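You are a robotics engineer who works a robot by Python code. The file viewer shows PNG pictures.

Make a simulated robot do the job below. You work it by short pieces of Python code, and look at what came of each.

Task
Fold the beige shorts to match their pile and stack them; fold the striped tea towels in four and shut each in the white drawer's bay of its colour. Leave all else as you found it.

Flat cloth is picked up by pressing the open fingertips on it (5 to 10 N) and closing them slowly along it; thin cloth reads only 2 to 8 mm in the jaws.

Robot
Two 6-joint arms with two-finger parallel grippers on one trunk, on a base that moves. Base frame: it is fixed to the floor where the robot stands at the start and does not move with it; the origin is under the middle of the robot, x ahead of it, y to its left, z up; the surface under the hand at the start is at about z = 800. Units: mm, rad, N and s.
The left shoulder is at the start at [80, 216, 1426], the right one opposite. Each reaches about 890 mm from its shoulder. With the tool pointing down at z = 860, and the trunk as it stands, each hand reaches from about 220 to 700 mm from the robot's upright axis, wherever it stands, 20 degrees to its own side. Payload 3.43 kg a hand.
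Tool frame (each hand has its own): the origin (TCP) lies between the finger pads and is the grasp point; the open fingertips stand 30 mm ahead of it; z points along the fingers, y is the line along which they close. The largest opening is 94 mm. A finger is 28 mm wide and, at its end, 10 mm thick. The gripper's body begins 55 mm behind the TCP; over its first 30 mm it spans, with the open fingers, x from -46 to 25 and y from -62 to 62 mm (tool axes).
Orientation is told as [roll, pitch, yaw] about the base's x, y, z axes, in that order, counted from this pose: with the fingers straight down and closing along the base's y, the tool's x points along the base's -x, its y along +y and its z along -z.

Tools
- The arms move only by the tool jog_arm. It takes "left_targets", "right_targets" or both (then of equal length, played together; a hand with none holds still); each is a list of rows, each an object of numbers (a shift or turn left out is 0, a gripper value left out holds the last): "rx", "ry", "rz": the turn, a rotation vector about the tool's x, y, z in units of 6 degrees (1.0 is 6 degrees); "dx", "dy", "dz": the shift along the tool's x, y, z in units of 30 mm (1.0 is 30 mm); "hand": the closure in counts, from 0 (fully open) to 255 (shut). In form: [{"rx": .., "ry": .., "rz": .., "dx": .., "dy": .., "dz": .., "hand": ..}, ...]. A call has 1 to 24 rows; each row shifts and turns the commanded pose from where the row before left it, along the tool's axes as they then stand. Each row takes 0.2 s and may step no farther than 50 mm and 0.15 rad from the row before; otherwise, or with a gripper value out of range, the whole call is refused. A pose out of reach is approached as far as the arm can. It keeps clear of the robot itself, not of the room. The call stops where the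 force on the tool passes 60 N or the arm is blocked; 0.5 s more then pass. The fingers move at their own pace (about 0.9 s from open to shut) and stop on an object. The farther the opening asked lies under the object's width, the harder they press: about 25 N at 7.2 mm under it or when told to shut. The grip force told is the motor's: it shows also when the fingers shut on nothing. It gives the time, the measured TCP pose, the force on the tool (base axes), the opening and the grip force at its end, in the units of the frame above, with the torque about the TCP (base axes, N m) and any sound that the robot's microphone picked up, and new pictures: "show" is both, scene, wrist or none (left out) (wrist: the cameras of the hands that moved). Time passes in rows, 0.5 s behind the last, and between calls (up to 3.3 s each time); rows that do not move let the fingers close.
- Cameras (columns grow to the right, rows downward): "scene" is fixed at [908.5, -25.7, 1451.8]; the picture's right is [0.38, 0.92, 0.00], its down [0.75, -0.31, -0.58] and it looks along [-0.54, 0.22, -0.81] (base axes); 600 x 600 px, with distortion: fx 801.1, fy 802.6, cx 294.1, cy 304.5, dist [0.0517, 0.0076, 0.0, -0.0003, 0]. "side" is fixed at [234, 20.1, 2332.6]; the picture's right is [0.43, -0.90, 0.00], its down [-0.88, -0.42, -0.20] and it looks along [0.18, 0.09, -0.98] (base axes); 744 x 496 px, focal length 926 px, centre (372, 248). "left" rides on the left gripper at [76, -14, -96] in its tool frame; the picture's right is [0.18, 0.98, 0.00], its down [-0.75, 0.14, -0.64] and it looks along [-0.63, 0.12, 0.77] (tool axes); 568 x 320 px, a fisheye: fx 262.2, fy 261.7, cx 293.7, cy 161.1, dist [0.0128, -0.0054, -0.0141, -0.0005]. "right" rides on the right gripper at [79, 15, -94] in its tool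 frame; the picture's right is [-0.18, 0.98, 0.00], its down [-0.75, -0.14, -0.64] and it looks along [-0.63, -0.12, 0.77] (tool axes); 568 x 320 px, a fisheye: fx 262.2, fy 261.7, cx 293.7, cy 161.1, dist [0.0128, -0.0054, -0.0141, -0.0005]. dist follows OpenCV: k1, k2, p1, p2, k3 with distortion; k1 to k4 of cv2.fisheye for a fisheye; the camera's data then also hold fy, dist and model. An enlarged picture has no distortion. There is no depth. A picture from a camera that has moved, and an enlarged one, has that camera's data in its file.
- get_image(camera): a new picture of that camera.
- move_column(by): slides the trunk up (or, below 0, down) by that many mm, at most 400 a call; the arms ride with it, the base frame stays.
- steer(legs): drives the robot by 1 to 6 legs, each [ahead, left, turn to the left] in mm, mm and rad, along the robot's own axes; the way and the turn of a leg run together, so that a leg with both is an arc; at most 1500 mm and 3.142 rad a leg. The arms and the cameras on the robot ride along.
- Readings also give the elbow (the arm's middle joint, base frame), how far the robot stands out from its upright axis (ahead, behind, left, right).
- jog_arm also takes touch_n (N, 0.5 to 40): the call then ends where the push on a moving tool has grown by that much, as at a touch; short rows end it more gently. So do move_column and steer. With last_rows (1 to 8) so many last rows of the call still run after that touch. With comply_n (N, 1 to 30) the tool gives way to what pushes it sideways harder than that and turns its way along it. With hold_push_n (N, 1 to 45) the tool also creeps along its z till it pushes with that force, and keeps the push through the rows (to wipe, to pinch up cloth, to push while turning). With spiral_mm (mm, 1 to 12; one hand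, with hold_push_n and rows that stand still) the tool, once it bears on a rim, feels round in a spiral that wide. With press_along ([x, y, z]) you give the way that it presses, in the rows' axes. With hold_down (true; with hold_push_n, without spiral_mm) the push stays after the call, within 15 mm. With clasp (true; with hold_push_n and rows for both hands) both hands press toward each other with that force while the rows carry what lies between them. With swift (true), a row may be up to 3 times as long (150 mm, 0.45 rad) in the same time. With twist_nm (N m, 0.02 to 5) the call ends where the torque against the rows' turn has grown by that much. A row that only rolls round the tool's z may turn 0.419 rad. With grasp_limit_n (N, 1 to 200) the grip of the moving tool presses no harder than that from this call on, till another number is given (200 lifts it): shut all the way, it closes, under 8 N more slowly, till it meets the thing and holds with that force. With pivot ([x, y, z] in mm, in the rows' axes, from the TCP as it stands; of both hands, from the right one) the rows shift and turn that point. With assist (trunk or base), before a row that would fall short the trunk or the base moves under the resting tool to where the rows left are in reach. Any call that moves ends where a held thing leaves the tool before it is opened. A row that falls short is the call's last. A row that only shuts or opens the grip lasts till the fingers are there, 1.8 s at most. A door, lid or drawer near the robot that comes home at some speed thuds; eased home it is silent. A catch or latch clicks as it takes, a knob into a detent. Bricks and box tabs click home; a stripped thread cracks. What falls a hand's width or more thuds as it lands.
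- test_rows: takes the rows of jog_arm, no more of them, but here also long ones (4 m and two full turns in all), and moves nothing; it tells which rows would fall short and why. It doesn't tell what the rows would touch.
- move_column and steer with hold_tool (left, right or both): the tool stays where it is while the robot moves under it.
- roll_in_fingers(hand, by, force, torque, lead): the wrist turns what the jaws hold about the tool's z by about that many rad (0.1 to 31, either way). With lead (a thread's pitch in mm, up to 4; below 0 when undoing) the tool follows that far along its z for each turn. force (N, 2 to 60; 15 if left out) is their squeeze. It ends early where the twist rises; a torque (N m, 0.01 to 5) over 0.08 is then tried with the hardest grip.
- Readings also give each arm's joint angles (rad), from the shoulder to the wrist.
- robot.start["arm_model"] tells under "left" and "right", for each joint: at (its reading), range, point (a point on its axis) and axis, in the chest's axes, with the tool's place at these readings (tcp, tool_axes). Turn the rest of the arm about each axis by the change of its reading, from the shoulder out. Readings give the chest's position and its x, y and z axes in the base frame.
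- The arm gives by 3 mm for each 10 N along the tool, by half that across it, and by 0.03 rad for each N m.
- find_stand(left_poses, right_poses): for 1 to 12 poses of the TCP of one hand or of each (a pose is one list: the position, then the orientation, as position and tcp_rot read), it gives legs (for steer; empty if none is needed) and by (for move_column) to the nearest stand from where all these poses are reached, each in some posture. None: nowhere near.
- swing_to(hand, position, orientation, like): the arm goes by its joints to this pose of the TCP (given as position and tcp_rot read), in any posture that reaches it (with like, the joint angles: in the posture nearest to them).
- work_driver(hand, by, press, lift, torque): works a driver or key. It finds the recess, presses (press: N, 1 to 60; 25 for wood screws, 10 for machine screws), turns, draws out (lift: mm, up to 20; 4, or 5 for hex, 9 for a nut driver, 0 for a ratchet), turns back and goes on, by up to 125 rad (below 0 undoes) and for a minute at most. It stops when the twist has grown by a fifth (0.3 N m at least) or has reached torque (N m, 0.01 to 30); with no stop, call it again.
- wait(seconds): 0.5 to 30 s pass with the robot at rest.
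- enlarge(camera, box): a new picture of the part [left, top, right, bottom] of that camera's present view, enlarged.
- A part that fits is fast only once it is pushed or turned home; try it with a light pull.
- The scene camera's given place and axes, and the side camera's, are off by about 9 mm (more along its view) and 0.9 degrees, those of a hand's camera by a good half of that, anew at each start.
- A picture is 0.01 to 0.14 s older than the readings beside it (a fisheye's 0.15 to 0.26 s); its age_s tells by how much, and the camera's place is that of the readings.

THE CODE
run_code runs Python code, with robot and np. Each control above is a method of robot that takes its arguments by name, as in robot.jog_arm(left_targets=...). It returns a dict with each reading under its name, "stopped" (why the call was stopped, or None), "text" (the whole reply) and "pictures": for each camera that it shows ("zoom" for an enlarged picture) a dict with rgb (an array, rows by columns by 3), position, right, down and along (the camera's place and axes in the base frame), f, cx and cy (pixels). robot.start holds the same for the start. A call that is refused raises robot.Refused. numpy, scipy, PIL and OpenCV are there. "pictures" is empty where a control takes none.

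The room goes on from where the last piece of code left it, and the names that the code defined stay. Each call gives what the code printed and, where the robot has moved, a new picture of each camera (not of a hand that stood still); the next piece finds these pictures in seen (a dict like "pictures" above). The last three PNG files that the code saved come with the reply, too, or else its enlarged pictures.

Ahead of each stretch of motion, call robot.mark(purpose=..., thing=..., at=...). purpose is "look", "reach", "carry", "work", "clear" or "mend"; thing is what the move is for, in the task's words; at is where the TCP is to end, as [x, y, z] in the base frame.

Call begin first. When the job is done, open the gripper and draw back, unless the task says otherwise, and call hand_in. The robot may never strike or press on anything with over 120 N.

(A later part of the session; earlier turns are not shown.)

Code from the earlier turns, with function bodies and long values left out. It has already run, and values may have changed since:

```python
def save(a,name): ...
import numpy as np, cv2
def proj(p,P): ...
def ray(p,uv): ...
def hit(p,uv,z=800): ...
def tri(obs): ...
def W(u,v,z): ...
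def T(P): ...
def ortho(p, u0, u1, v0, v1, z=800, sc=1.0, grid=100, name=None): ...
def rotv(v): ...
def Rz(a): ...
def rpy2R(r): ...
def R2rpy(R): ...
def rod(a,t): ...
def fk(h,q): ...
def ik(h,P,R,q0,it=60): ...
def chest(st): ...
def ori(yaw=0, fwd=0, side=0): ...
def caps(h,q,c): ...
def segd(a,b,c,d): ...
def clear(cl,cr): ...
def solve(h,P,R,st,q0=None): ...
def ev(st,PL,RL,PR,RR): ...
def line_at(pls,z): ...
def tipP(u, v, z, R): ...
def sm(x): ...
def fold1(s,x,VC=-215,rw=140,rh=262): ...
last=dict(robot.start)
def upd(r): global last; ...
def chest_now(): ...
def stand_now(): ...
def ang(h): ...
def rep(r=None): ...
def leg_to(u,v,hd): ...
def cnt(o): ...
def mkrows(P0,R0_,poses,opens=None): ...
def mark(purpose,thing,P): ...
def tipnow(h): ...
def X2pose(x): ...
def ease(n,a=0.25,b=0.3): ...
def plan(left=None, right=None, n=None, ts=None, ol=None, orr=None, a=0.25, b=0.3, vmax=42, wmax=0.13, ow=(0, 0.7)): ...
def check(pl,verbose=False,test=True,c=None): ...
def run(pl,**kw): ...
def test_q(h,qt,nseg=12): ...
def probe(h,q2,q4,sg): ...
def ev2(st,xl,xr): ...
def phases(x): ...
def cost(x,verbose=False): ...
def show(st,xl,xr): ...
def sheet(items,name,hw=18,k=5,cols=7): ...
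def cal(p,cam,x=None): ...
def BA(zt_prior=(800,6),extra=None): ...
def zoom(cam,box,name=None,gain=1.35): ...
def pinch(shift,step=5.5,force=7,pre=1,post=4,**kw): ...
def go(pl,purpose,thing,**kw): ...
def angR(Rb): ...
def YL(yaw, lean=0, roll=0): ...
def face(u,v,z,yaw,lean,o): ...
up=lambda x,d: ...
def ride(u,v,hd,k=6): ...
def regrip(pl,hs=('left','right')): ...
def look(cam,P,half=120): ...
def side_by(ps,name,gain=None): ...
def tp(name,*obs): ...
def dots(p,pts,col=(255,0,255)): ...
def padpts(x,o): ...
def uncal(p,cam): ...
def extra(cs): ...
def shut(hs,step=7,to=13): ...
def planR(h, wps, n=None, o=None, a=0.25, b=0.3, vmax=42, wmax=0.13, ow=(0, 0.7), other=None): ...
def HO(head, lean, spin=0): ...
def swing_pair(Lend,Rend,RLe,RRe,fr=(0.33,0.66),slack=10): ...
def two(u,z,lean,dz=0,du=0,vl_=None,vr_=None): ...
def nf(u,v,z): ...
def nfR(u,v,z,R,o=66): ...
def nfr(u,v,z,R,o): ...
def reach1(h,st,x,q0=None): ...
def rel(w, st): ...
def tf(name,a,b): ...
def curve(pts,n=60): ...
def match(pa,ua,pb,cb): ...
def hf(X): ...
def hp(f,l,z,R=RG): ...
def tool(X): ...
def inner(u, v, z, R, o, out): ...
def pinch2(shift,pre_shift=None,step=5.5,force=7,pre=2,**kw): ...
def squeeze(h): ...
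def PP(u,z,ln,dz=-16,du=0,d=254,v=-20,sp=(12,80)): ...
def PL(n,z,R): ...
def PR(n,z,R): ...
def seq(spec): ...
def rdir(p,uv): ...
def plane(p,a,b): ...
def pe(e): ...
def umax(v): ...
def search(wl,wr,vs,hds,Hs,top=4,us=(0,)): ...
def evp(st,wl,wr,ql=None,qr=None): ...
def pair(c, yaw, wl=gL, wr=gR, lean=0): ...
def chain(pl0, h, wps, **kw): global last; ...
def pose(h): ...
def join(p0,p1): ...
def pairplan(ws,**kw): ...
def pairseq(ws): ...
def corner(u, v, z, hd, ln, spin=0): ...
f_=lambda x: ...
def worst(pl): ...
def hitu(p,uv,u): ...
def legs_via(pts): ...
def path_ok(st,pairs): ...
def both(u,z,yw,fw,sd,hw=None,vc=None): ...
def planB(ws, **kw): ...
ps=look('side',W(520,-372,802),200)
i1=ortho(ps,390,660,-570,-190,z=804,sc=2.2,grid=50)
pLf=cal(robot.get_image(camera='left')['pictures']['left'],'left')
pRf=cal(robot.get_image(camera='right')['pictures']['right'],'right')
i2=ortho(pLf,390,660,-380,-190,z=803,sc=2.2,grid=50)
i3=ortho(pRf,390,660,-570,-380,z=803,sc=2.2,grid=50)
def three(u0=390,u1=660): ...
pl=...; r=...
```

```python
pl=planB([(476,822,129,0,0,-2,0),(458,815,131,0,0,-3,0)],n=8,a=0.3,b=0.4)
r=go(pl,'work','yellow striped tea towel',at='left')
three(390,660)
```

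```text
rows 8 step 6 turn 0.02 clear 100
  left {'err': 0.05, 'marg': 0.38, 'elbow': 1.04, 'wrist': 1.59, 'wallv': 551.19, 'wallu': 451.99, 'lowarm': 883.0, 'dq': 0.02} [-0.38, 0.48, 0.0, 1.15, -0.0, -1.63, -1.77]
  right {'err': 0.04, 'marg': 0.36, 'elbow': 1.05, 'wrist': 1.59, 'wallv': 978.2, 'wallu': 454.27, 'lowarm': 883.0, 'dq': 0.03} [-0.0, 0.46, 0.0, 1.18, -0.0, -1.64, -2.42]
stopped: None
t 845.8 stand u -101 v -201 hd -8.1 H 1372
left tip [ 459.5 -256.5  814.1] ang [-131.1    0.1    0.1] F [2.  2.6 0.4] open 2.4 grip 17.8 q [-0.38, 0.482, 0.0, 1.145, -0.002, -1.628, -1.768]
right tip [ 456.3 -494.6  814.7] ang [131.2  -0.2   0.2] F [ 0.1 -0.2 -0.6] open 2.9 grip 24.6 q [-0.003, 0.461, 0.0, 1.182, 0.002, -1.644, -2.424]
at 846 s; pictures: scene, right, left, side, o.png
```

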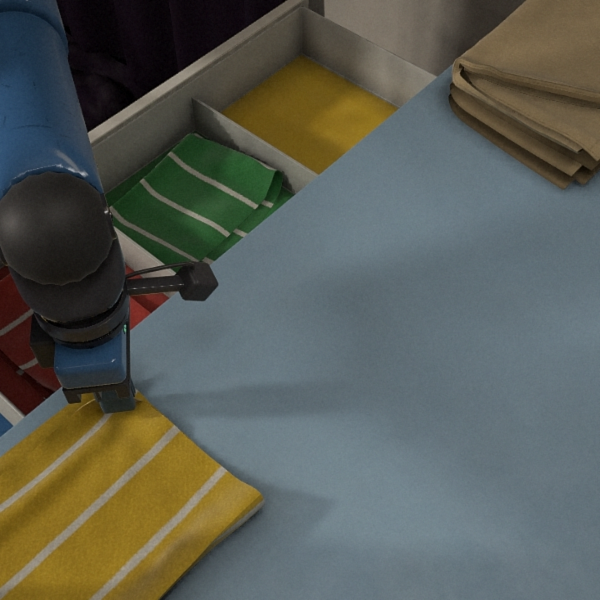

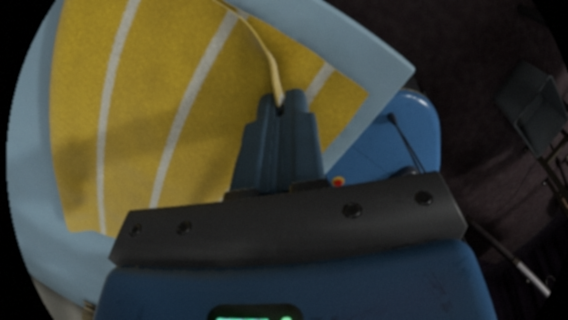

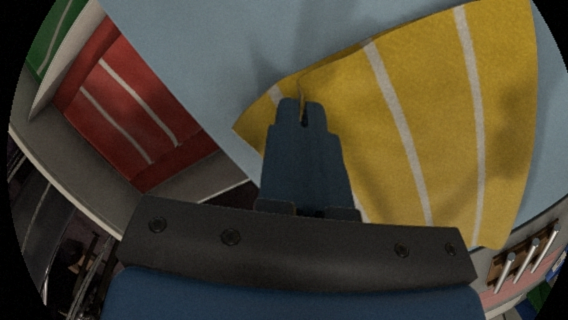

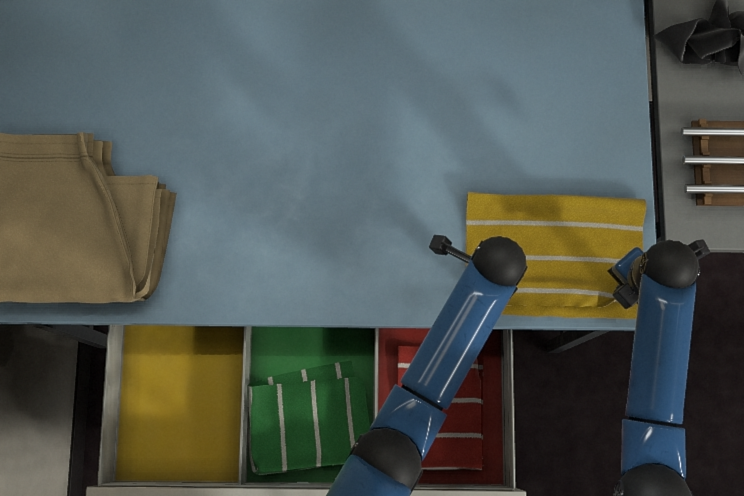

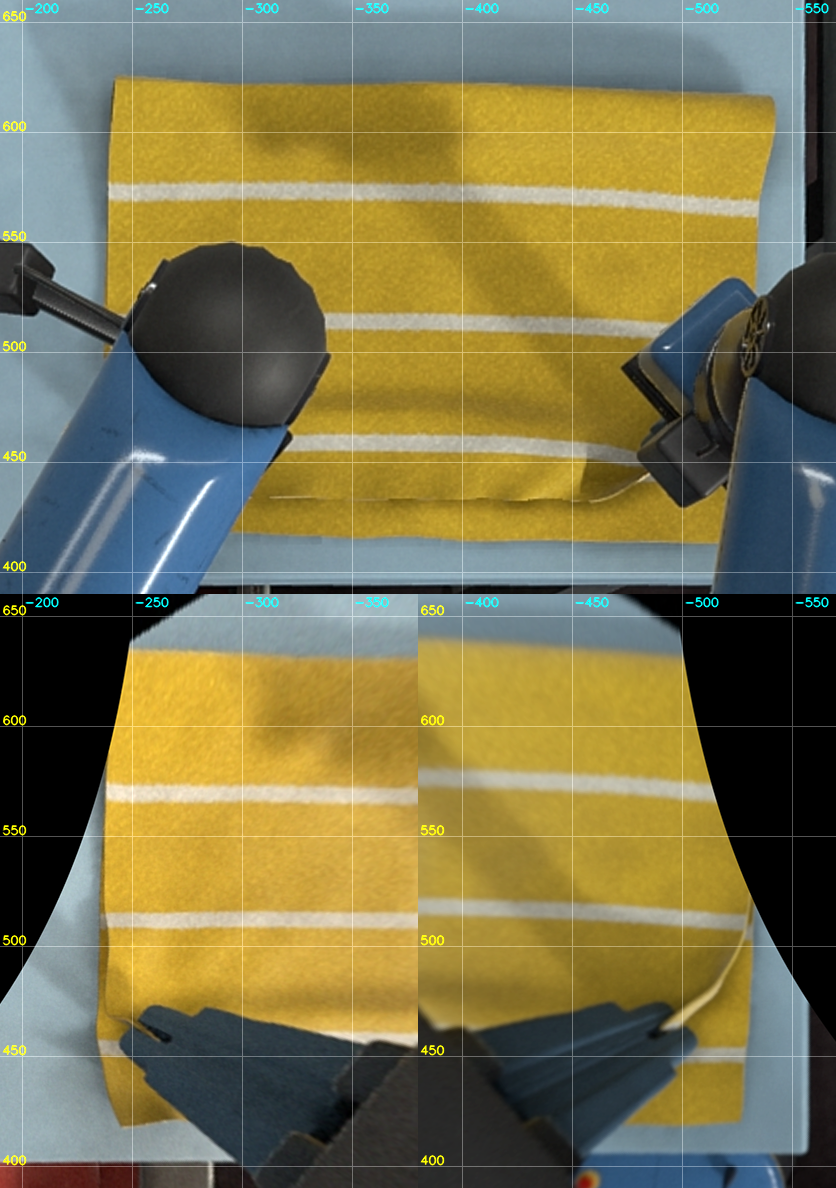

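```python
wl=(596,-257,805,ori(-182,0,0)); wr=(433,-247,805,ori(43,0,0))
print('left edge'); search(wl,wr,[-130,-100,-70,-40],[-45,-35,-25],[1200,1280,1360],top=5)
wl2=(590,-517,805,ori(-178,0,0)); wr2=(425,-512,805,ori(-43,0,0))
print('right edge'); search(wl2,wr2,[-300,-260,-220],[-45,-35,-25],[1200,1280,1360],top=5);
```

```text
left edge
[-131.  -40.  -35. 1200.] {'err': 0.01, 'marg': 0.2, 'elb': 0.74, 'clear': -3.83, 'low': 941.27, 'inw': 0.64} [0.04, 0.98, 0.0, 0.74, -0.0, -1.72, -2.6] [-0.64, 0.89, 0.0, 0.92, 0.0, -1.81, -0.73]
[-131.  -40.  -45. 1200.] {'err': 0.04, 'marg': 0.14, 'elb': 0.45, 'clear': -8.19, 'low': 928.1, 'inw': 0.79} [0.24, 0.82, 0.0, 1.05, -0.0, -1.87, -2.63] [-0.79, 1.12, 0.0, 0.45, 0.0, -1.57, -0.75]
[-131.  -70.  -35. 1280.] {'err': 0.03, 'marg': 0.36, 'elb': 0.63, 'clear': -9.47, 'low': 997.22, 'inw': 0.68} [0.08, 0.91, 0.0, 0.63, -0.0, -1.54, -2.64] [-0.68, 0.9, 0.0, 0.64, 0.0, -1.55, -0.68]
[-131.  -70.  -35. 1200.] {'err': 0.04, 'marg': 0.21, 'elb': 0.9, 'clear': -9.63, 'low': 942.46, 'inw': 0.68} [0.08, 0.9, 0.0, 0.9, -0.0, -1.8, -2.64] [-0.68, 0.9, 0.0, 0.9, 0.0, -1.8, -0.68]
[-128. -100.  -35. 1280.] {'err': 0.01, 'marg': 0.32, 'elb': 0.65, 'clear': -15.48, 'low': 978.75, 'inw': 0.73} [0.12, 0.81, 0.0, 0.82, -0.0, -1.63, -2.68] [-0.73, 0.9, 0.0, 0.65, 0.0, -1.55, -0.63]
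right edge
[ -85 -220  -45 1280] {'err': 0.01, 'marg': 0.39, 'elb': 0.78, 'clear': 18.59, 'low': 981.03, 'inw': 0.65} [0.08, 0.82, 0.0, 0.8, -0.0, -1.62, -2.41] [-0.65, 0.83, 0.0, 0.78, 0.0, -1.61, 0.61]
[ -85 -220  -45 1200] {'err': 0.01, 'marg': 0.15, 'elb': 1.0, 'clear': 18.59, 'low': 931.21, 'inw': 0.65} [0.08, 0.84, 0.0, 1.02, -0.0, -1.86, -2.41] [-0.65, 0.85, 0.0, 1.0, 0.0, -1.85, 0.61]
[ -85 -260  -35 1280] {'err': 0.0, 'marg': 0.24, 'elb': 0.67, 'clear': 15.08, 'low': 950.68, 'inw': 0.56} [-0.06, 0.89, 0.0, 0.67, -0.0, -1.56, -2.43] [-0.56, 0.66, 0.0, 1.11, 0.0, -1.76, 0.7]
[ -85 -300  -35 1360] {'err': 0.02, 'marg': 0.45, 'elb': 0.48, 'clear': 13.43, 'low': 1000.0, 'inw': 0.63} [-0.01, 0.85, 0.0, 0.48, -0.0, -1.34, -2.49] [-0.63, 0.67, 0.0, 0.83, 0.0, -1.5, 0.77]
[ -85 -300  -25 1280] {'err': 0.0, 'marg': 0.15, 'elb': 0.42, 'clear': 11.96, 'low': 930.78, 'inw': 0.47} [-0.2, 1.01, 0.0, 0.42, -0.0, -1.44, -2.47] [-0.47, 0.53, 0.0, 1.33, 0.0, -1.86, 0.78]
at 846 s; pictures: none, as the robot has not moved
```

```python
tl=tipnow('left'); tr=tipnow('right'); Rl=pose('left')[1]; Rr=pose('right')[1]
eL=np.array([-0.68,0.73]); eR=np.array([-0.75,-0.66])
prof=[(1,812,None),(2,810,24),(2,810,None),(4,810,None),(14,810,None),(25,811,None),(32,818,None),(34,835,None),(34,850,None)]
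pl=seq({'left':[(*(tl[:2]+eL*d),z,Rl,o) for d,z,o in prof],'right':[(*(tr[:2]+eR*d),z,Rr,o) for d,z,o in prof]})
r=go(pl,'clear','yellow striped tea towel',at='right')
three(390,660)
zoom('scene',[40,330,310,600],'o2.png',gain=1.6);
```

```text
rows 9 step 17 turn 0.00 clear 102
  left {'err': 0.01, 'marg': 0.21, 'elbow': 1.14, 'wrist': 1.62, 'wallv': 551.24, 'wallu': 477.61, 'lowarm': 877.98, 'dq': 0.06} [-0.36, 0.38, 0.0, 1.41, -0.0, -1.8, -1.79]
  right {'err': 0.02, 'marg': 0.22, 'elbow': 1.17, 'wrist': 1.63, 'wallv': 978.25, 'wallu': 481.09, 'lowarm': 878.03, 'dq': 0.06} [0.05, 0.4, 0.0, 1.39, 0.0, -1.79, -2.48]
stopped: None
t 848.0 stand u -101 v -200 hd -8.1 H 1372
left tip [ 435.8 -231.6  850.7] ang [-131.1    0.1    0.1] F [-1.3  2.2 -0.5] open 24.2 grip 0.0 q [-0.36, 0.382, 0.0, 1.419, -0.002, -1.799, -1.787]
right tip [ 429.8 -516.9  850.2] ang [131.2  -0.2   0.2] F [-1.6 -2.1  0. ] open 24.0 grip 0.1 q [0.049, 0.394, 0.0, 1.398, 0.002, -1.794, -2.477]
at 848 s; pictures: scene, right, left, side, o.png, o2.png
```

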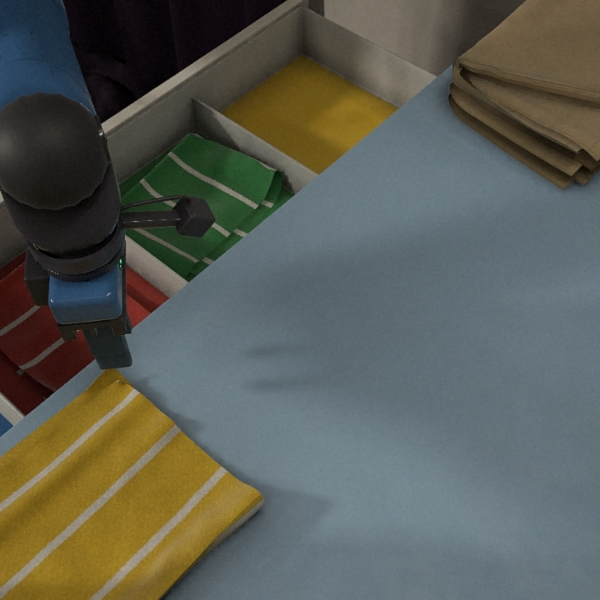

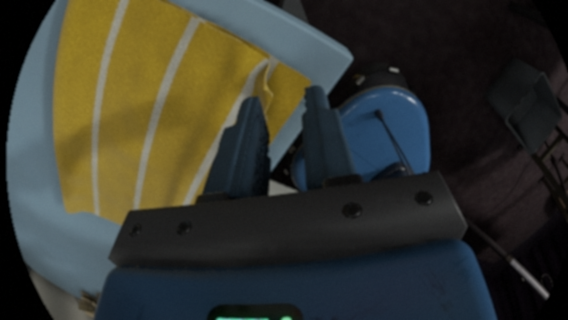

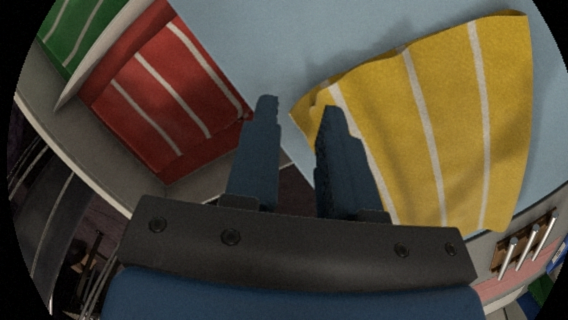

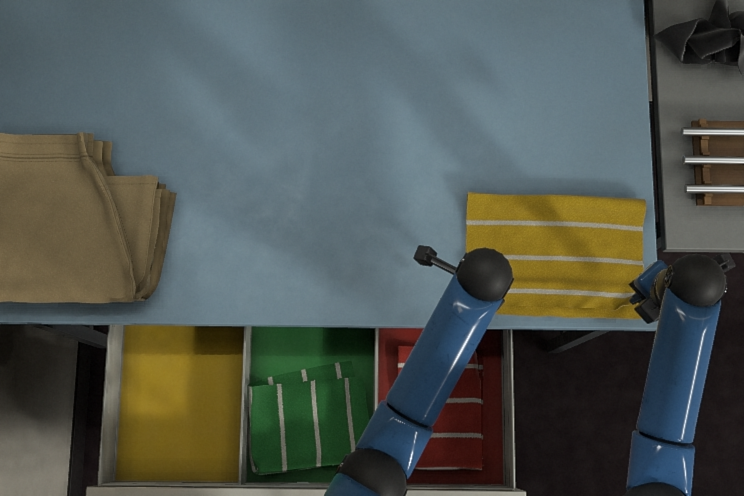

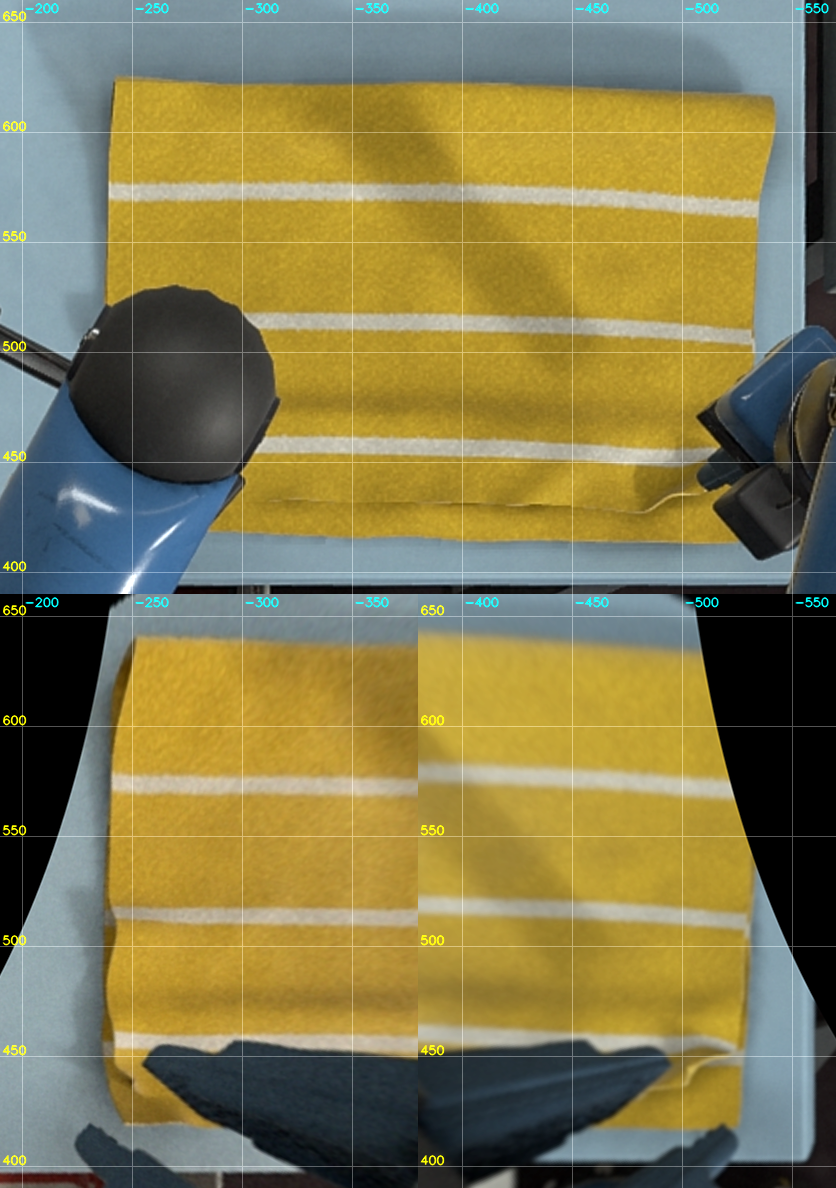

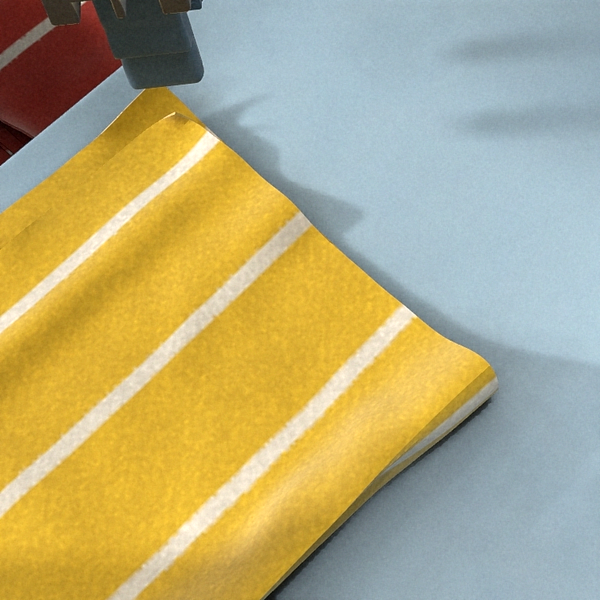

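```python
pR=zoom('right',[200,10,360,150]); z2=zoom('side',[590,180,690,330]); side_by([pR,z2],'o.png',gain=1.9)
wl2=(588,-516,805,ori(-181,0,0)); wr2=(429,-509,805,ori(-48,0,0))
for st in [(-88,-220,-42,1320),(-88,-230,-42,1320),(-88,-240,-40,1320),(-88,-220,-45,1320),(-88,-230,-42,1290)]:
    print(st,end=' '); pe(evp(st,wl2,wr2))
ml=(555,-330,905,ori(-160,6,0)); mr=(429,-509,902,ori(-48,0,0))
s=stand_now(); S0=(s[0],s[1],np.degrees(s[2]),s[3])
pe(evp(S0,ml,mr)); pe(evp((-88,-230,-42,1372),ml,mr))
```

```text
(-88, -220, -42, 1320) {'err': 0.04, 'marg': 0.36, 'elb': 0.4, 'clear': 17.43, 'low': 1000.0, 'inw': 0.61} [0.03, 0.96, 0.0, 0.4, -0.0, -1.36, -2.45] [-0.61, 0.83, 0.0, 0.65, 0.0, -1.48, 0.71]
(-88, -230, -42, 1320) {'err': 0.03, 'marg': 0.5, 'elb': 0.54, 'clear': 14.01, 'low': 1000.0, 'inw': 0.62} [0.04, 0.89, 0.0, 0.54, -0.0, -1.43, -2.47] [-0.62, 0.83, 0.0, 0.66, 0.0, -1.49, 0.73]
(-88, -240, -40, 1320) {'err': 0.01, 'marg': 0.47, 'elb': 0.52, 'clear': 13.28, 'low': 999.5, 'inw': 0.61} [0.01, 0.9, 0.0, 0.52, -0.0, -1.42, -2.47] [-0.61, 0.78, 0.0, 0.76, 0.0, -1.54, 0.75]
(-88, -220, -45, 1320) {'err': 0.01, 'marg': 0.43, 'elb': 0.47, 'clear': 13.86, 'low': 1000.0, 'inw': 0.66} [0.09, 0.86, 0.0, 0.61, -0.0, -1.46, -2.46] [-0.66, 0.93, 0.0, 0.47, 0.0, -1.39, 0.71]
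(-88, -230, -42, 1290) {'err': 0.04, 'marg': 0.4, 'elb': 0.71, 'clear': 12.33, 'low': 984.3, 'inw': 0.62} [0.04, 0.85, 0.0, 0.71, -0.0, -1.56, -2.47] [-0.62, 0.8, 0.0, 0.8, 0.0, -1.61, 0.73]
{'err': 0.04, 'marg': 0.06, 'elb': 0.73, 'clear': 73.5, 'low': 1003.31, 'inw': 0.43} [-0.43, 0.87, 0.0, 0.73, -0.06, -1.51, -2.23] [0.03, 0.41, 0.0, 1.53, -0.0, -1.94, 0.67]
{'err': 0.0, 'marg': 0.11, 'elb': 0.86, 'clear': 73.51, 'low': 992.13, 'inw': 0.62} [0.27, 0.35, 0.0, 1.64, -0.05, -1.89, -2.35] [-0.62, 0.8, 0.0, 0.86, 0.0, -1.66, 0.73]
at 848 s; pictures: o.png
```

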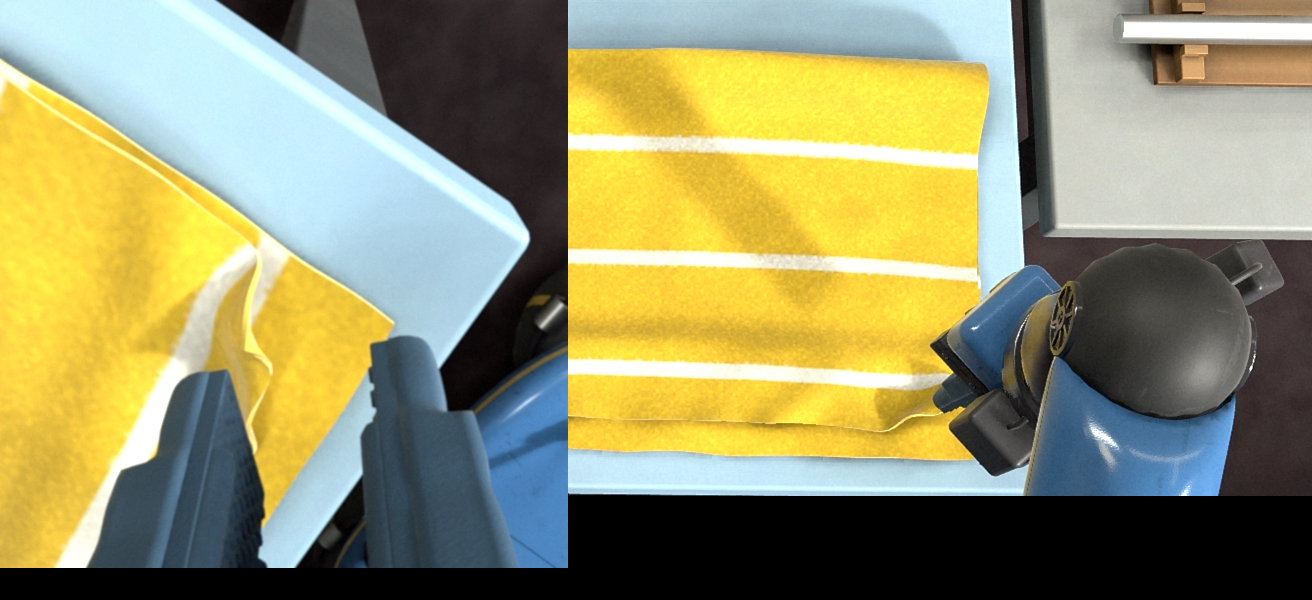

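```python
mr=(432,-507,897,ori(-48,3,0))
pl=planR('left',[(475,-265,875,ori(-141,3,0)),(520,-305,895,ori(-152,5,0)),ml],a=0.15,b=0.2,wmax=0.148,o=50,
   other=('right',[(430,-514,872,ori(71,1,0)),(431,-510,888,ori(11,2,0)),mr],58))
check(pl,test=False); print(pl['n'])
# the right hand's half turn is a pure roll, which may go in longer steps
pl=planR('left',[(475,-265,875,ori(-141,3,0)),(520,-305,895,ori(-152,5,0)),ml],a=0.12,b=0.15,n=26,o=50,
   other=('right',[(430,-514,872,ori(71,1,0)),(431,-510,888,ori(11,2,0)),mr],58))
cm,w=check(pl,test=False)
ST=(-88,-225,-42,1312)
lg=leg_to(*ST[:3]); print(lg)
```

```text
rows 25 step 9 turn 0.14 clear 72
  left {'err': 0.05, 'marg': 0.21, 'elbow': 0.73, 'wrist': 1.51, 'wallv': 551.06, 'wallu': 367.25, 'lowarm': 919.39, 'dq': 0.04} [-0.43, 0.87, 0.0, 0.73, -0.06, -1.51, -2.23]
  right {'err': 0.05, 'marg': 0.11, 'elbow': 1.4, 'wrist': 1.8, 'wallv': 978.08, 'wallu': 500.88, 'lowarm': 918.91, 'dq': 0.14} [0.03, 0.38, 0.0, 1.56, 0.01, -1.89, 0.67]
25
rows 26 step 8 turn 0.13 clear 72
  left {'err': 0.05, 'marg': 0.21, 'elbow': 0.73, 'wrist': 1.51, 'wallv': 551.06, 'wallu': 367.26, 'lowarm': 919.46, 'dq': 0.04} [-0.43, 0.87, 0.0, 0.73, -0.06, -1.51, -2.23]
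  right {'err': 0.05, 'marg': 0.11, 'elbow': 1.4, 'wrist': 1.8, 'wallv': 978.08, 'wallu': 500.84, 'lowarm': 918.98, 'dq': 0.13} [0.03, 0.38, 0.0, 1.56, 0.01, -1.89, 0.67]
[22.68632217445049, -17.025818832448707, -0.5922941118126821]
at 848 s; pictures: none, as the robot has not moved
```

```python
pl=planR('left',[(475,-265,875,ori(-141,3,0)),(520,-305,895,ori(-152,5,0)),ml],a=0.08,b=0.12,n=24,o=50,
   other=('right',[(430,-514,872,ori(71,1,0)),(431,-510,888,ori(11,2,0)),mr],58))
print(pl['mw'])
r=go(pl,'reach','yellow striped tea towel',at='right')
if r and not r.get('stopped'):
    mark('reach','yellow striped tea towel',W(588,-516,835))
    r=upd(robot.steer(legs=[leg_to(*ST[:3])],hold_tool='both')); rep(r)
```

```text
0.14052796679777924
rows 24 step 9 turn 0.14 clear 72
  left {'err': 0.05, 'marg': 0.21, 'elbow': 0.73, 'wrist': 1.51, 'wallv': 551.06, 'wallu': 367.26, 'lowarm': 919.97, 'dq': 0.04} [-0.43, 0.87, 0.0, 0.73, -0.06, -1.51, -2.23]
  right {'err': 0.05, 'marg': 0.11, 'elbow': 1.4, 'wrist': 1.8, 'wallv': 978.08, 'wallu': 500.85, 'lowarm': 919.47, 'dq': 0.14} [0.03, 0.38, 0.0, 1.56, 0.01, -1.89, 0.67]
stopped: None
t 853.2 stand u -101 v -201 hd -8.1 H 1372
left tip [ 555.2 -330.5  905.3] ang [-160.2    5.8    0.1] F [0.5 1.8 0.9] open 50.4 grip 0.0 q [-0.426, 0.873, 0.0, 0.726, -0.056, -1.513, -2.227]
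right tip [ 432.5 -507.8  897.1] ang [-47.9   3.4  -0.2] F [-1.4 -1.  -0.3] open 57.8 grip 0.1 q [0.031, 0.38, 0.0, 1.567, 0.007, -1.888, 0.667]
stopped: None
t 858.8 stand u -89 v -225 hd -42.4 H 1372
left tip [ 553.7 -334.8  905.1] ang [-160.6    6.1   -0.1] F [1.  0.1 1.2] open 50.4 grip 0.1 q [0.26, 0.353, 0.0, 1.632, -0.049, -1.89, -2.342]
right tip [ 429.7 -511.   896.3] ang [-48.4   3.1  -0.3] F [-1.6  1.1 -0.7] open 57.8 grip 0.0 q [-0.62, 0.759, 0.0, 0.916, 0.0, -1.621, 0.726]
at 859 s; pictures: scene, right, left, side
```

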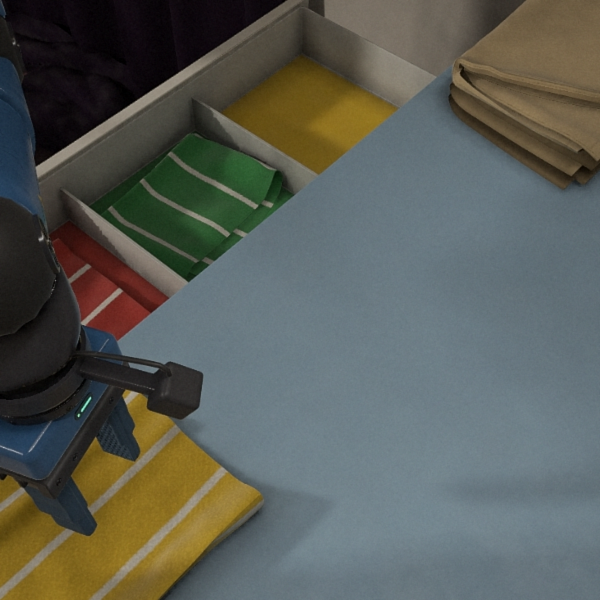

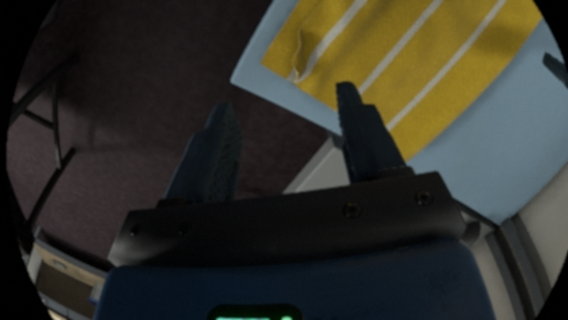

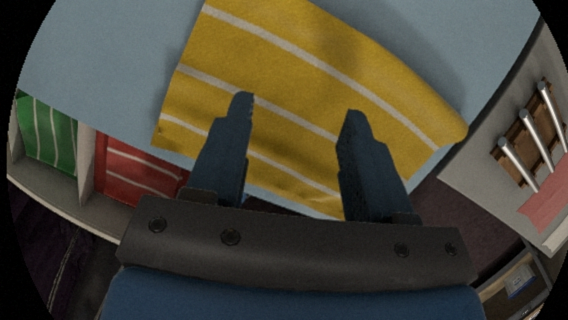

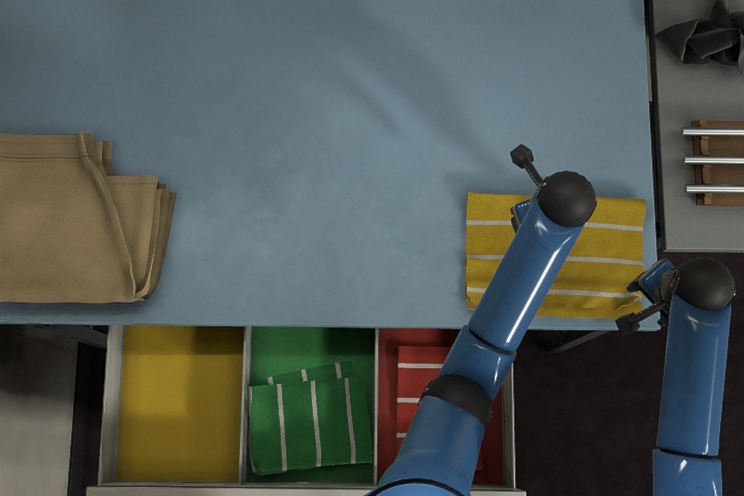

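```python
r=upd(robot.move_column(by=-55)); 
pl=planR('left',[(575,-430,852,ori(-172,3,0)),(586,-519,846,ori(-183,0,0))],a=0.25,b=0.4,o=46,other=('right',[(430,-510,841,ori(-48,2,0)),(429,-509,841,ori(-48,0,0))],None))
r=go(pl,'reach','yellow striped tea towel',at='left')
pL=zoom('left',[180,0,420,200]); pR=zoom('right',[170,0,410,200]); side_by([pL,pR],'o2.png',gain=1.9)
i2=ortho(pL,530,650,-570,-450,z=803,sc=4,grid=20); i3=ortho(pR,380,500,-570,-450,z=802,sc=4,grid=20)
save(np.clip(np.hstack([i2,i3])*1.6,0,255),'o.png')
```

```text
rows 6 step 41 turn 0.09 clear 10
  left {'err': 0.05, 'marg': 0.13, 'elbow': 0.74, 'wrist': 1.6, 'wallv': 672.32, 'wallu': 312.38, 'lowarm': 914.0, 'dq': 0.22} [0.04, 0.86, 0.0, 0.74, -0.0, -1.6, -2.49]
  right {'err': 0.05, 'marg': 0.38, 'elbow': 0.81, 'wrist': 1.62, 'wallv': 991.02, 'wallu': 504.65, 'lowarm': 908.26, 'dq': 0.03} [-0.62, 0.82, 0.0, 0.81, 0.0, -1.62, 0.72]
stopped: None
t 861.7 stand u -89 v -225 hd -42.4 H 1317
left tip [ 585.4 -518.9  845.3] ang [177.2  -0.1   0.3] F [ 1.3  2.3 -1.2] open 47.3 grip 0.1 q [0.033, 0.862, 0.0, 0.733, -0.003, -1.6, -2.484]
right tip [ 429.3 -509.4  840.3] ang [-47.9   0.2  -0.2] F [-0.9  0.1  0.5] open 57.8 grip 0.0 q [-0.623, 0.812, 0.0, 0.813, -0.002, -1.623, 0.719]
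at 862 s; pictures: scene, right, left, side, o2.png, o.png
```

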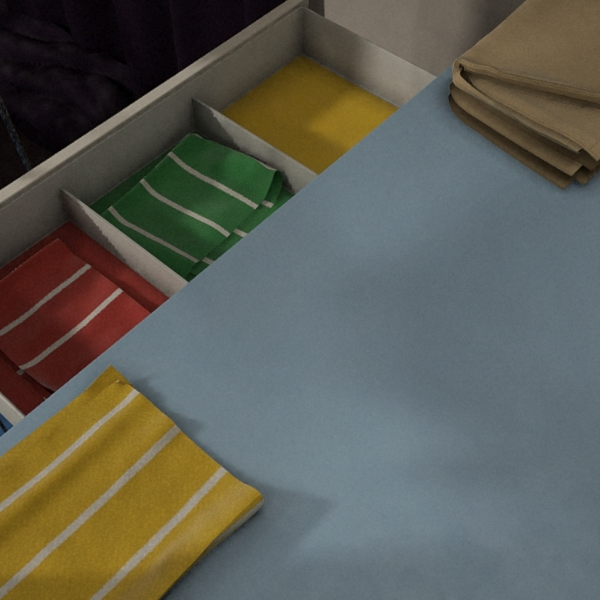

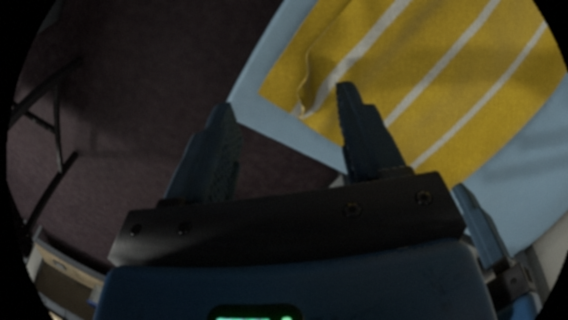

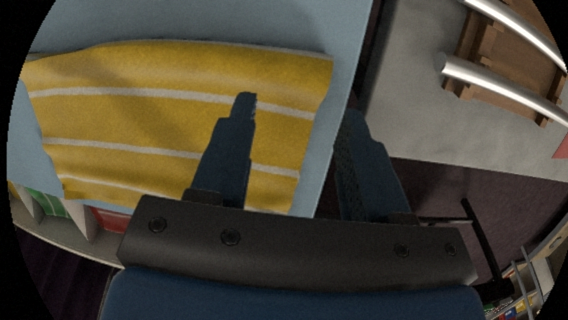

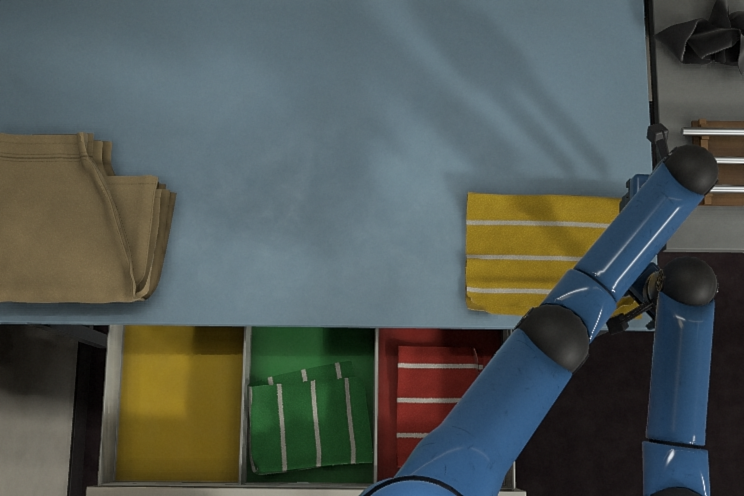

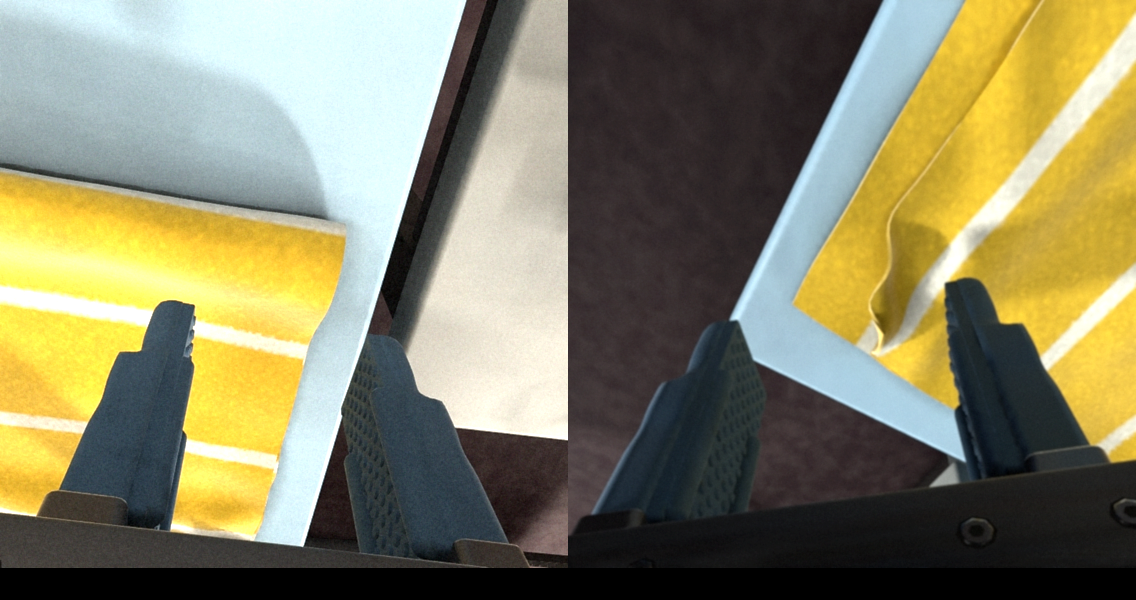

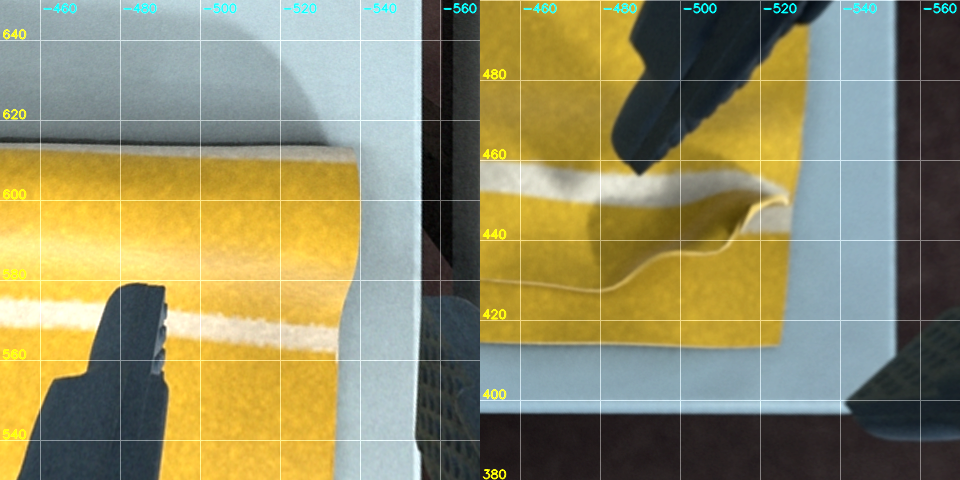

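```python
pl=planR('left',[(587,-518.5,805,ori(-183,0,0))],n=6,a=0.2,b=0.5,other=('right',[(430.6,-509.6,805,ori(-48,0,0))],None))
r=go(pl,'reach','yellow striped tea towel',at='left')
pL=zoom('left',[200,20,400,180]); pR=zoom('right',[190,20,390,180]); side_by([pL,pR],'o2.png',gain=2.0)
```

```text
rows 6 step 9 turn 0.00 clear 10
  left {'err': 0.04, 'marg': 0.43, 'elbow': 0.5, 'wrist': 1.42, 'wallv': 672.36, 'wallu': 311.41, 'lowarm': 873.01, 'dq': 0.05} [0.04, 0.91, 0.0, 0.5, -0.0, -1.42, -2.49]
  right {'err': 0.02, 'marg': 0.4, 'elbow': 0.63, 'wrist': 1.48, 'wallv': 991.07, 'wallu': 503.06, 'lowarm': 873.01, 'dq': 0.04} [-0.62, 0.85, 0.0, 0.63, 0.0, -1.48, 0.72]
stopped: None
t 863.4 stand u -89 v -225 hd -42.4 H 1317
left tip [ 587.5 -519.   805.1] ang [176.8   0.3  -0.2] F [ 0.5  1.2 -0.8] open 47.3 grip 0.0 q [0.037, 0.904, 0.0, 0.525, -0.002, -1.422, -2.494]
right tip [ 430.5 -509.6  805.2] ang [-47.9  -0.3   0.3] F [-3.   0.3  0.9] open 57.8 grip 0.1 q [-0.621, 0.859, 0.0, 0.614, 0.003, -1.478, 0.717]
at 863 s; pictures: scene, right, left, side, o2.png
```

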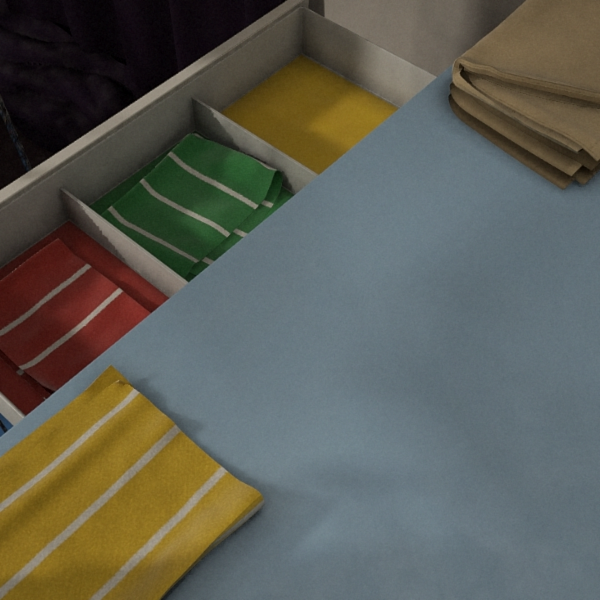

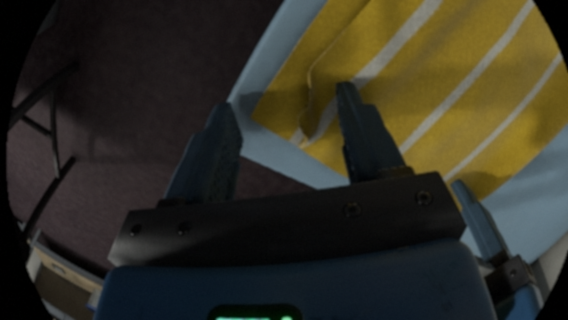

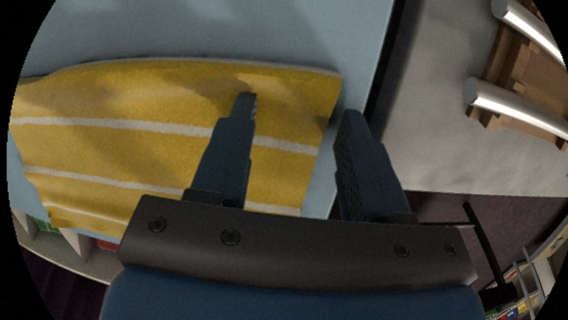

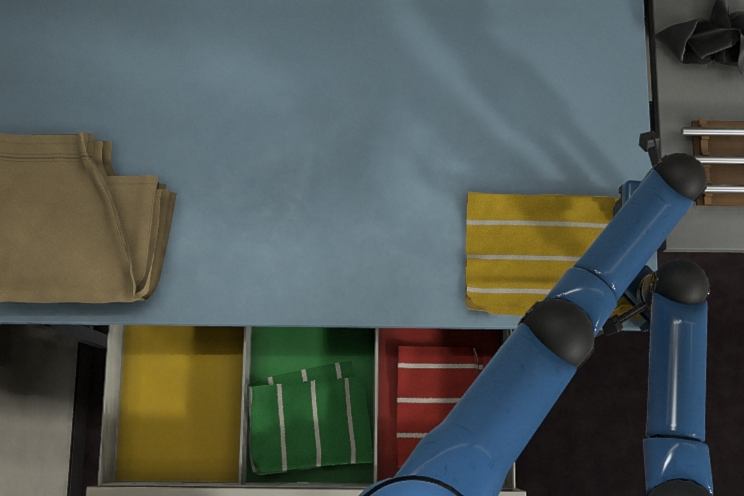

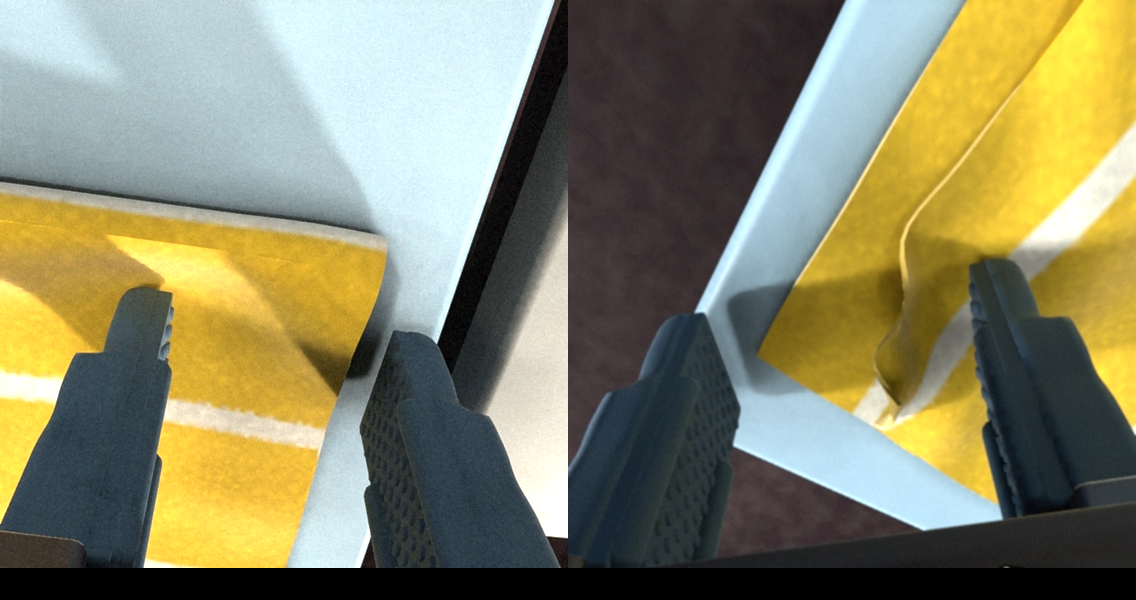

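```python
s=stand_now(); S0=(s[0],s[1],np.degrees(s[2]),s[3])
for dl,dr in (((0,0),(20,0)),((-10,0),(10,0)),((0,0),(14,0)),((0,0),(14,-3))):
    a=(587.5+dl[0],-519+dl[1],802,pose('left')[1]); b=(430.5+dr[0],-509.6+dr[1],802,pose('right')[1])
    pl=seq({'left':[a+(None,)],'right':[b+(None,)]}); print(dl,dr,round(evp(S0,a,b)['clear'],1),robot.test_rows(**{h+'_targets':rw for h,rw in pl['rows'].items()})['text'])
```

```text
(0, 0) (20, 0) 0.9 right hand would fall short: row 1 (row 1: the arm is stretched; short by 6.0 mm and 0.0 rad; the last pose is in reach with the trunk moved by -50.0 mm; with assist the robot looks for a place from which the rows are in reach)
(-10, 0) (10, 0) -0.5 every row is in reach
(0, 0) (14, 0) -1.3 every row is in reach
(0, 0) (14, -3) 0.2 every row is in reach
at 863 s; pictures: scene, side
```

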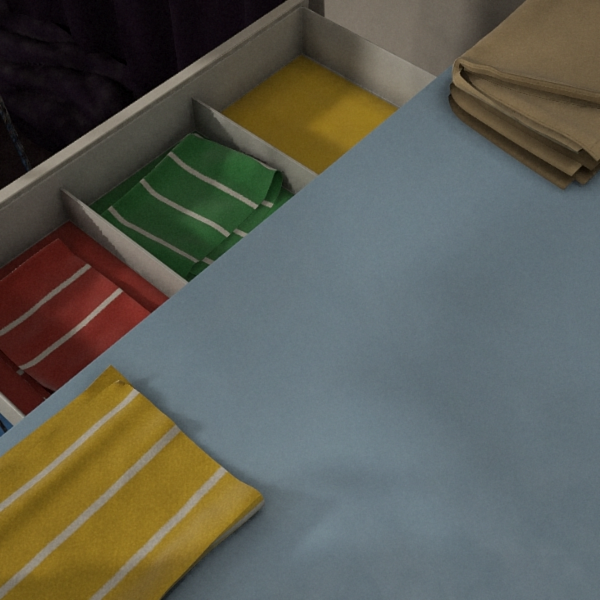

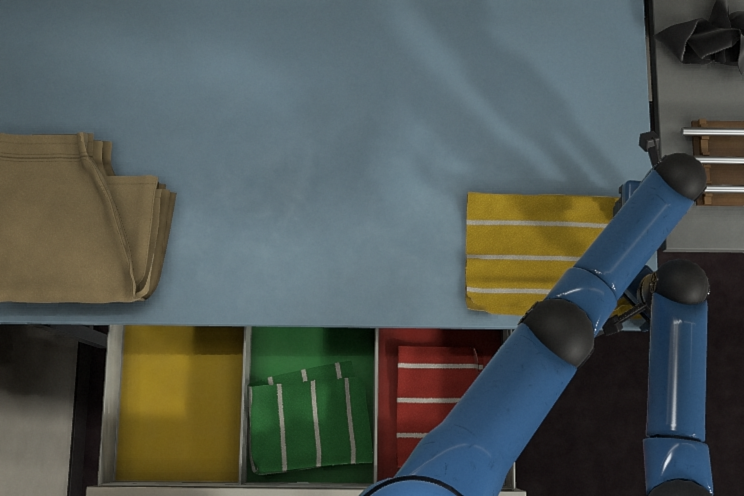

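```python
a=(587.5-9,-519+6,802,pose('left')[1]); b=(430.5+10,-509.6-8,802,pose('right')[1]); print(evp(S0,a,b)['clear'])
mark('reach','yellow striped tea towel',W(*a[:3])-30*a[3][:,2])
r=pinch2({'left':(-9,6),'right':(10,-8)},force=6,pre=3); rep(r)
weak=[h for h in ('left','right') if last[h+'_grip_force']<15]
if weak:
    r=upd(robot.jog_arm(**{h+'_targets':[{'hand':cnt(max(7.5,last[h+'_opening']+3.3))},{'hand':255}] for h in weak})); rep(r)
pL=zoom('left',[230,30,380,170]); pR=zoom('right',[210,30,360,170]); side_by([pL,pR],'o2.png',gain=2.2)
```

```text
9.55383176527404
stopped: None
t 871.9 stand u -90 v -224 hd -42.4 H 1317
left tip [ 579.1 -513.1  802. ] ang [176.7   0.3  -0.3] F [0.8 1.6 5.5] open 10.1 grip 22.8 q [0.037, 0.841, 0.0, 0.635, 0.002, -1.47, -2.494]
right tip [ 441.7 -516.1  802.1] ang [-47.8  -0.    0.2] F [-0.5  0.6  6.2] open 4.3 grip 5.0 q [-0.611, 1.002, 0.0, 0.311, 0.003, -1.316, 0.705]
stopped: None
t 873.3 stand u -89 v -225 hd -42.4 H 1317
left tip [ 578.9 -513.2  802. ] ang [176.7   0.4  -0.3] F [1.7 1.5 5.6] open 10.1 grip 22.5 q [0.035, 0.836, 0.0, 0.648, 0.0, -1.475, -2.494]
right tip [ 442.6 -515.8  802.3] ang [-47.8   0.1   0.2] F [0.  1.2 2.9] open 3.4 grip 25.1 q [-0.613, 0.995, 0.0, 0.328, 0.003, -1.323, 0.705]
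at 873 s; pictures: scene, right, left, side, o2.png
```

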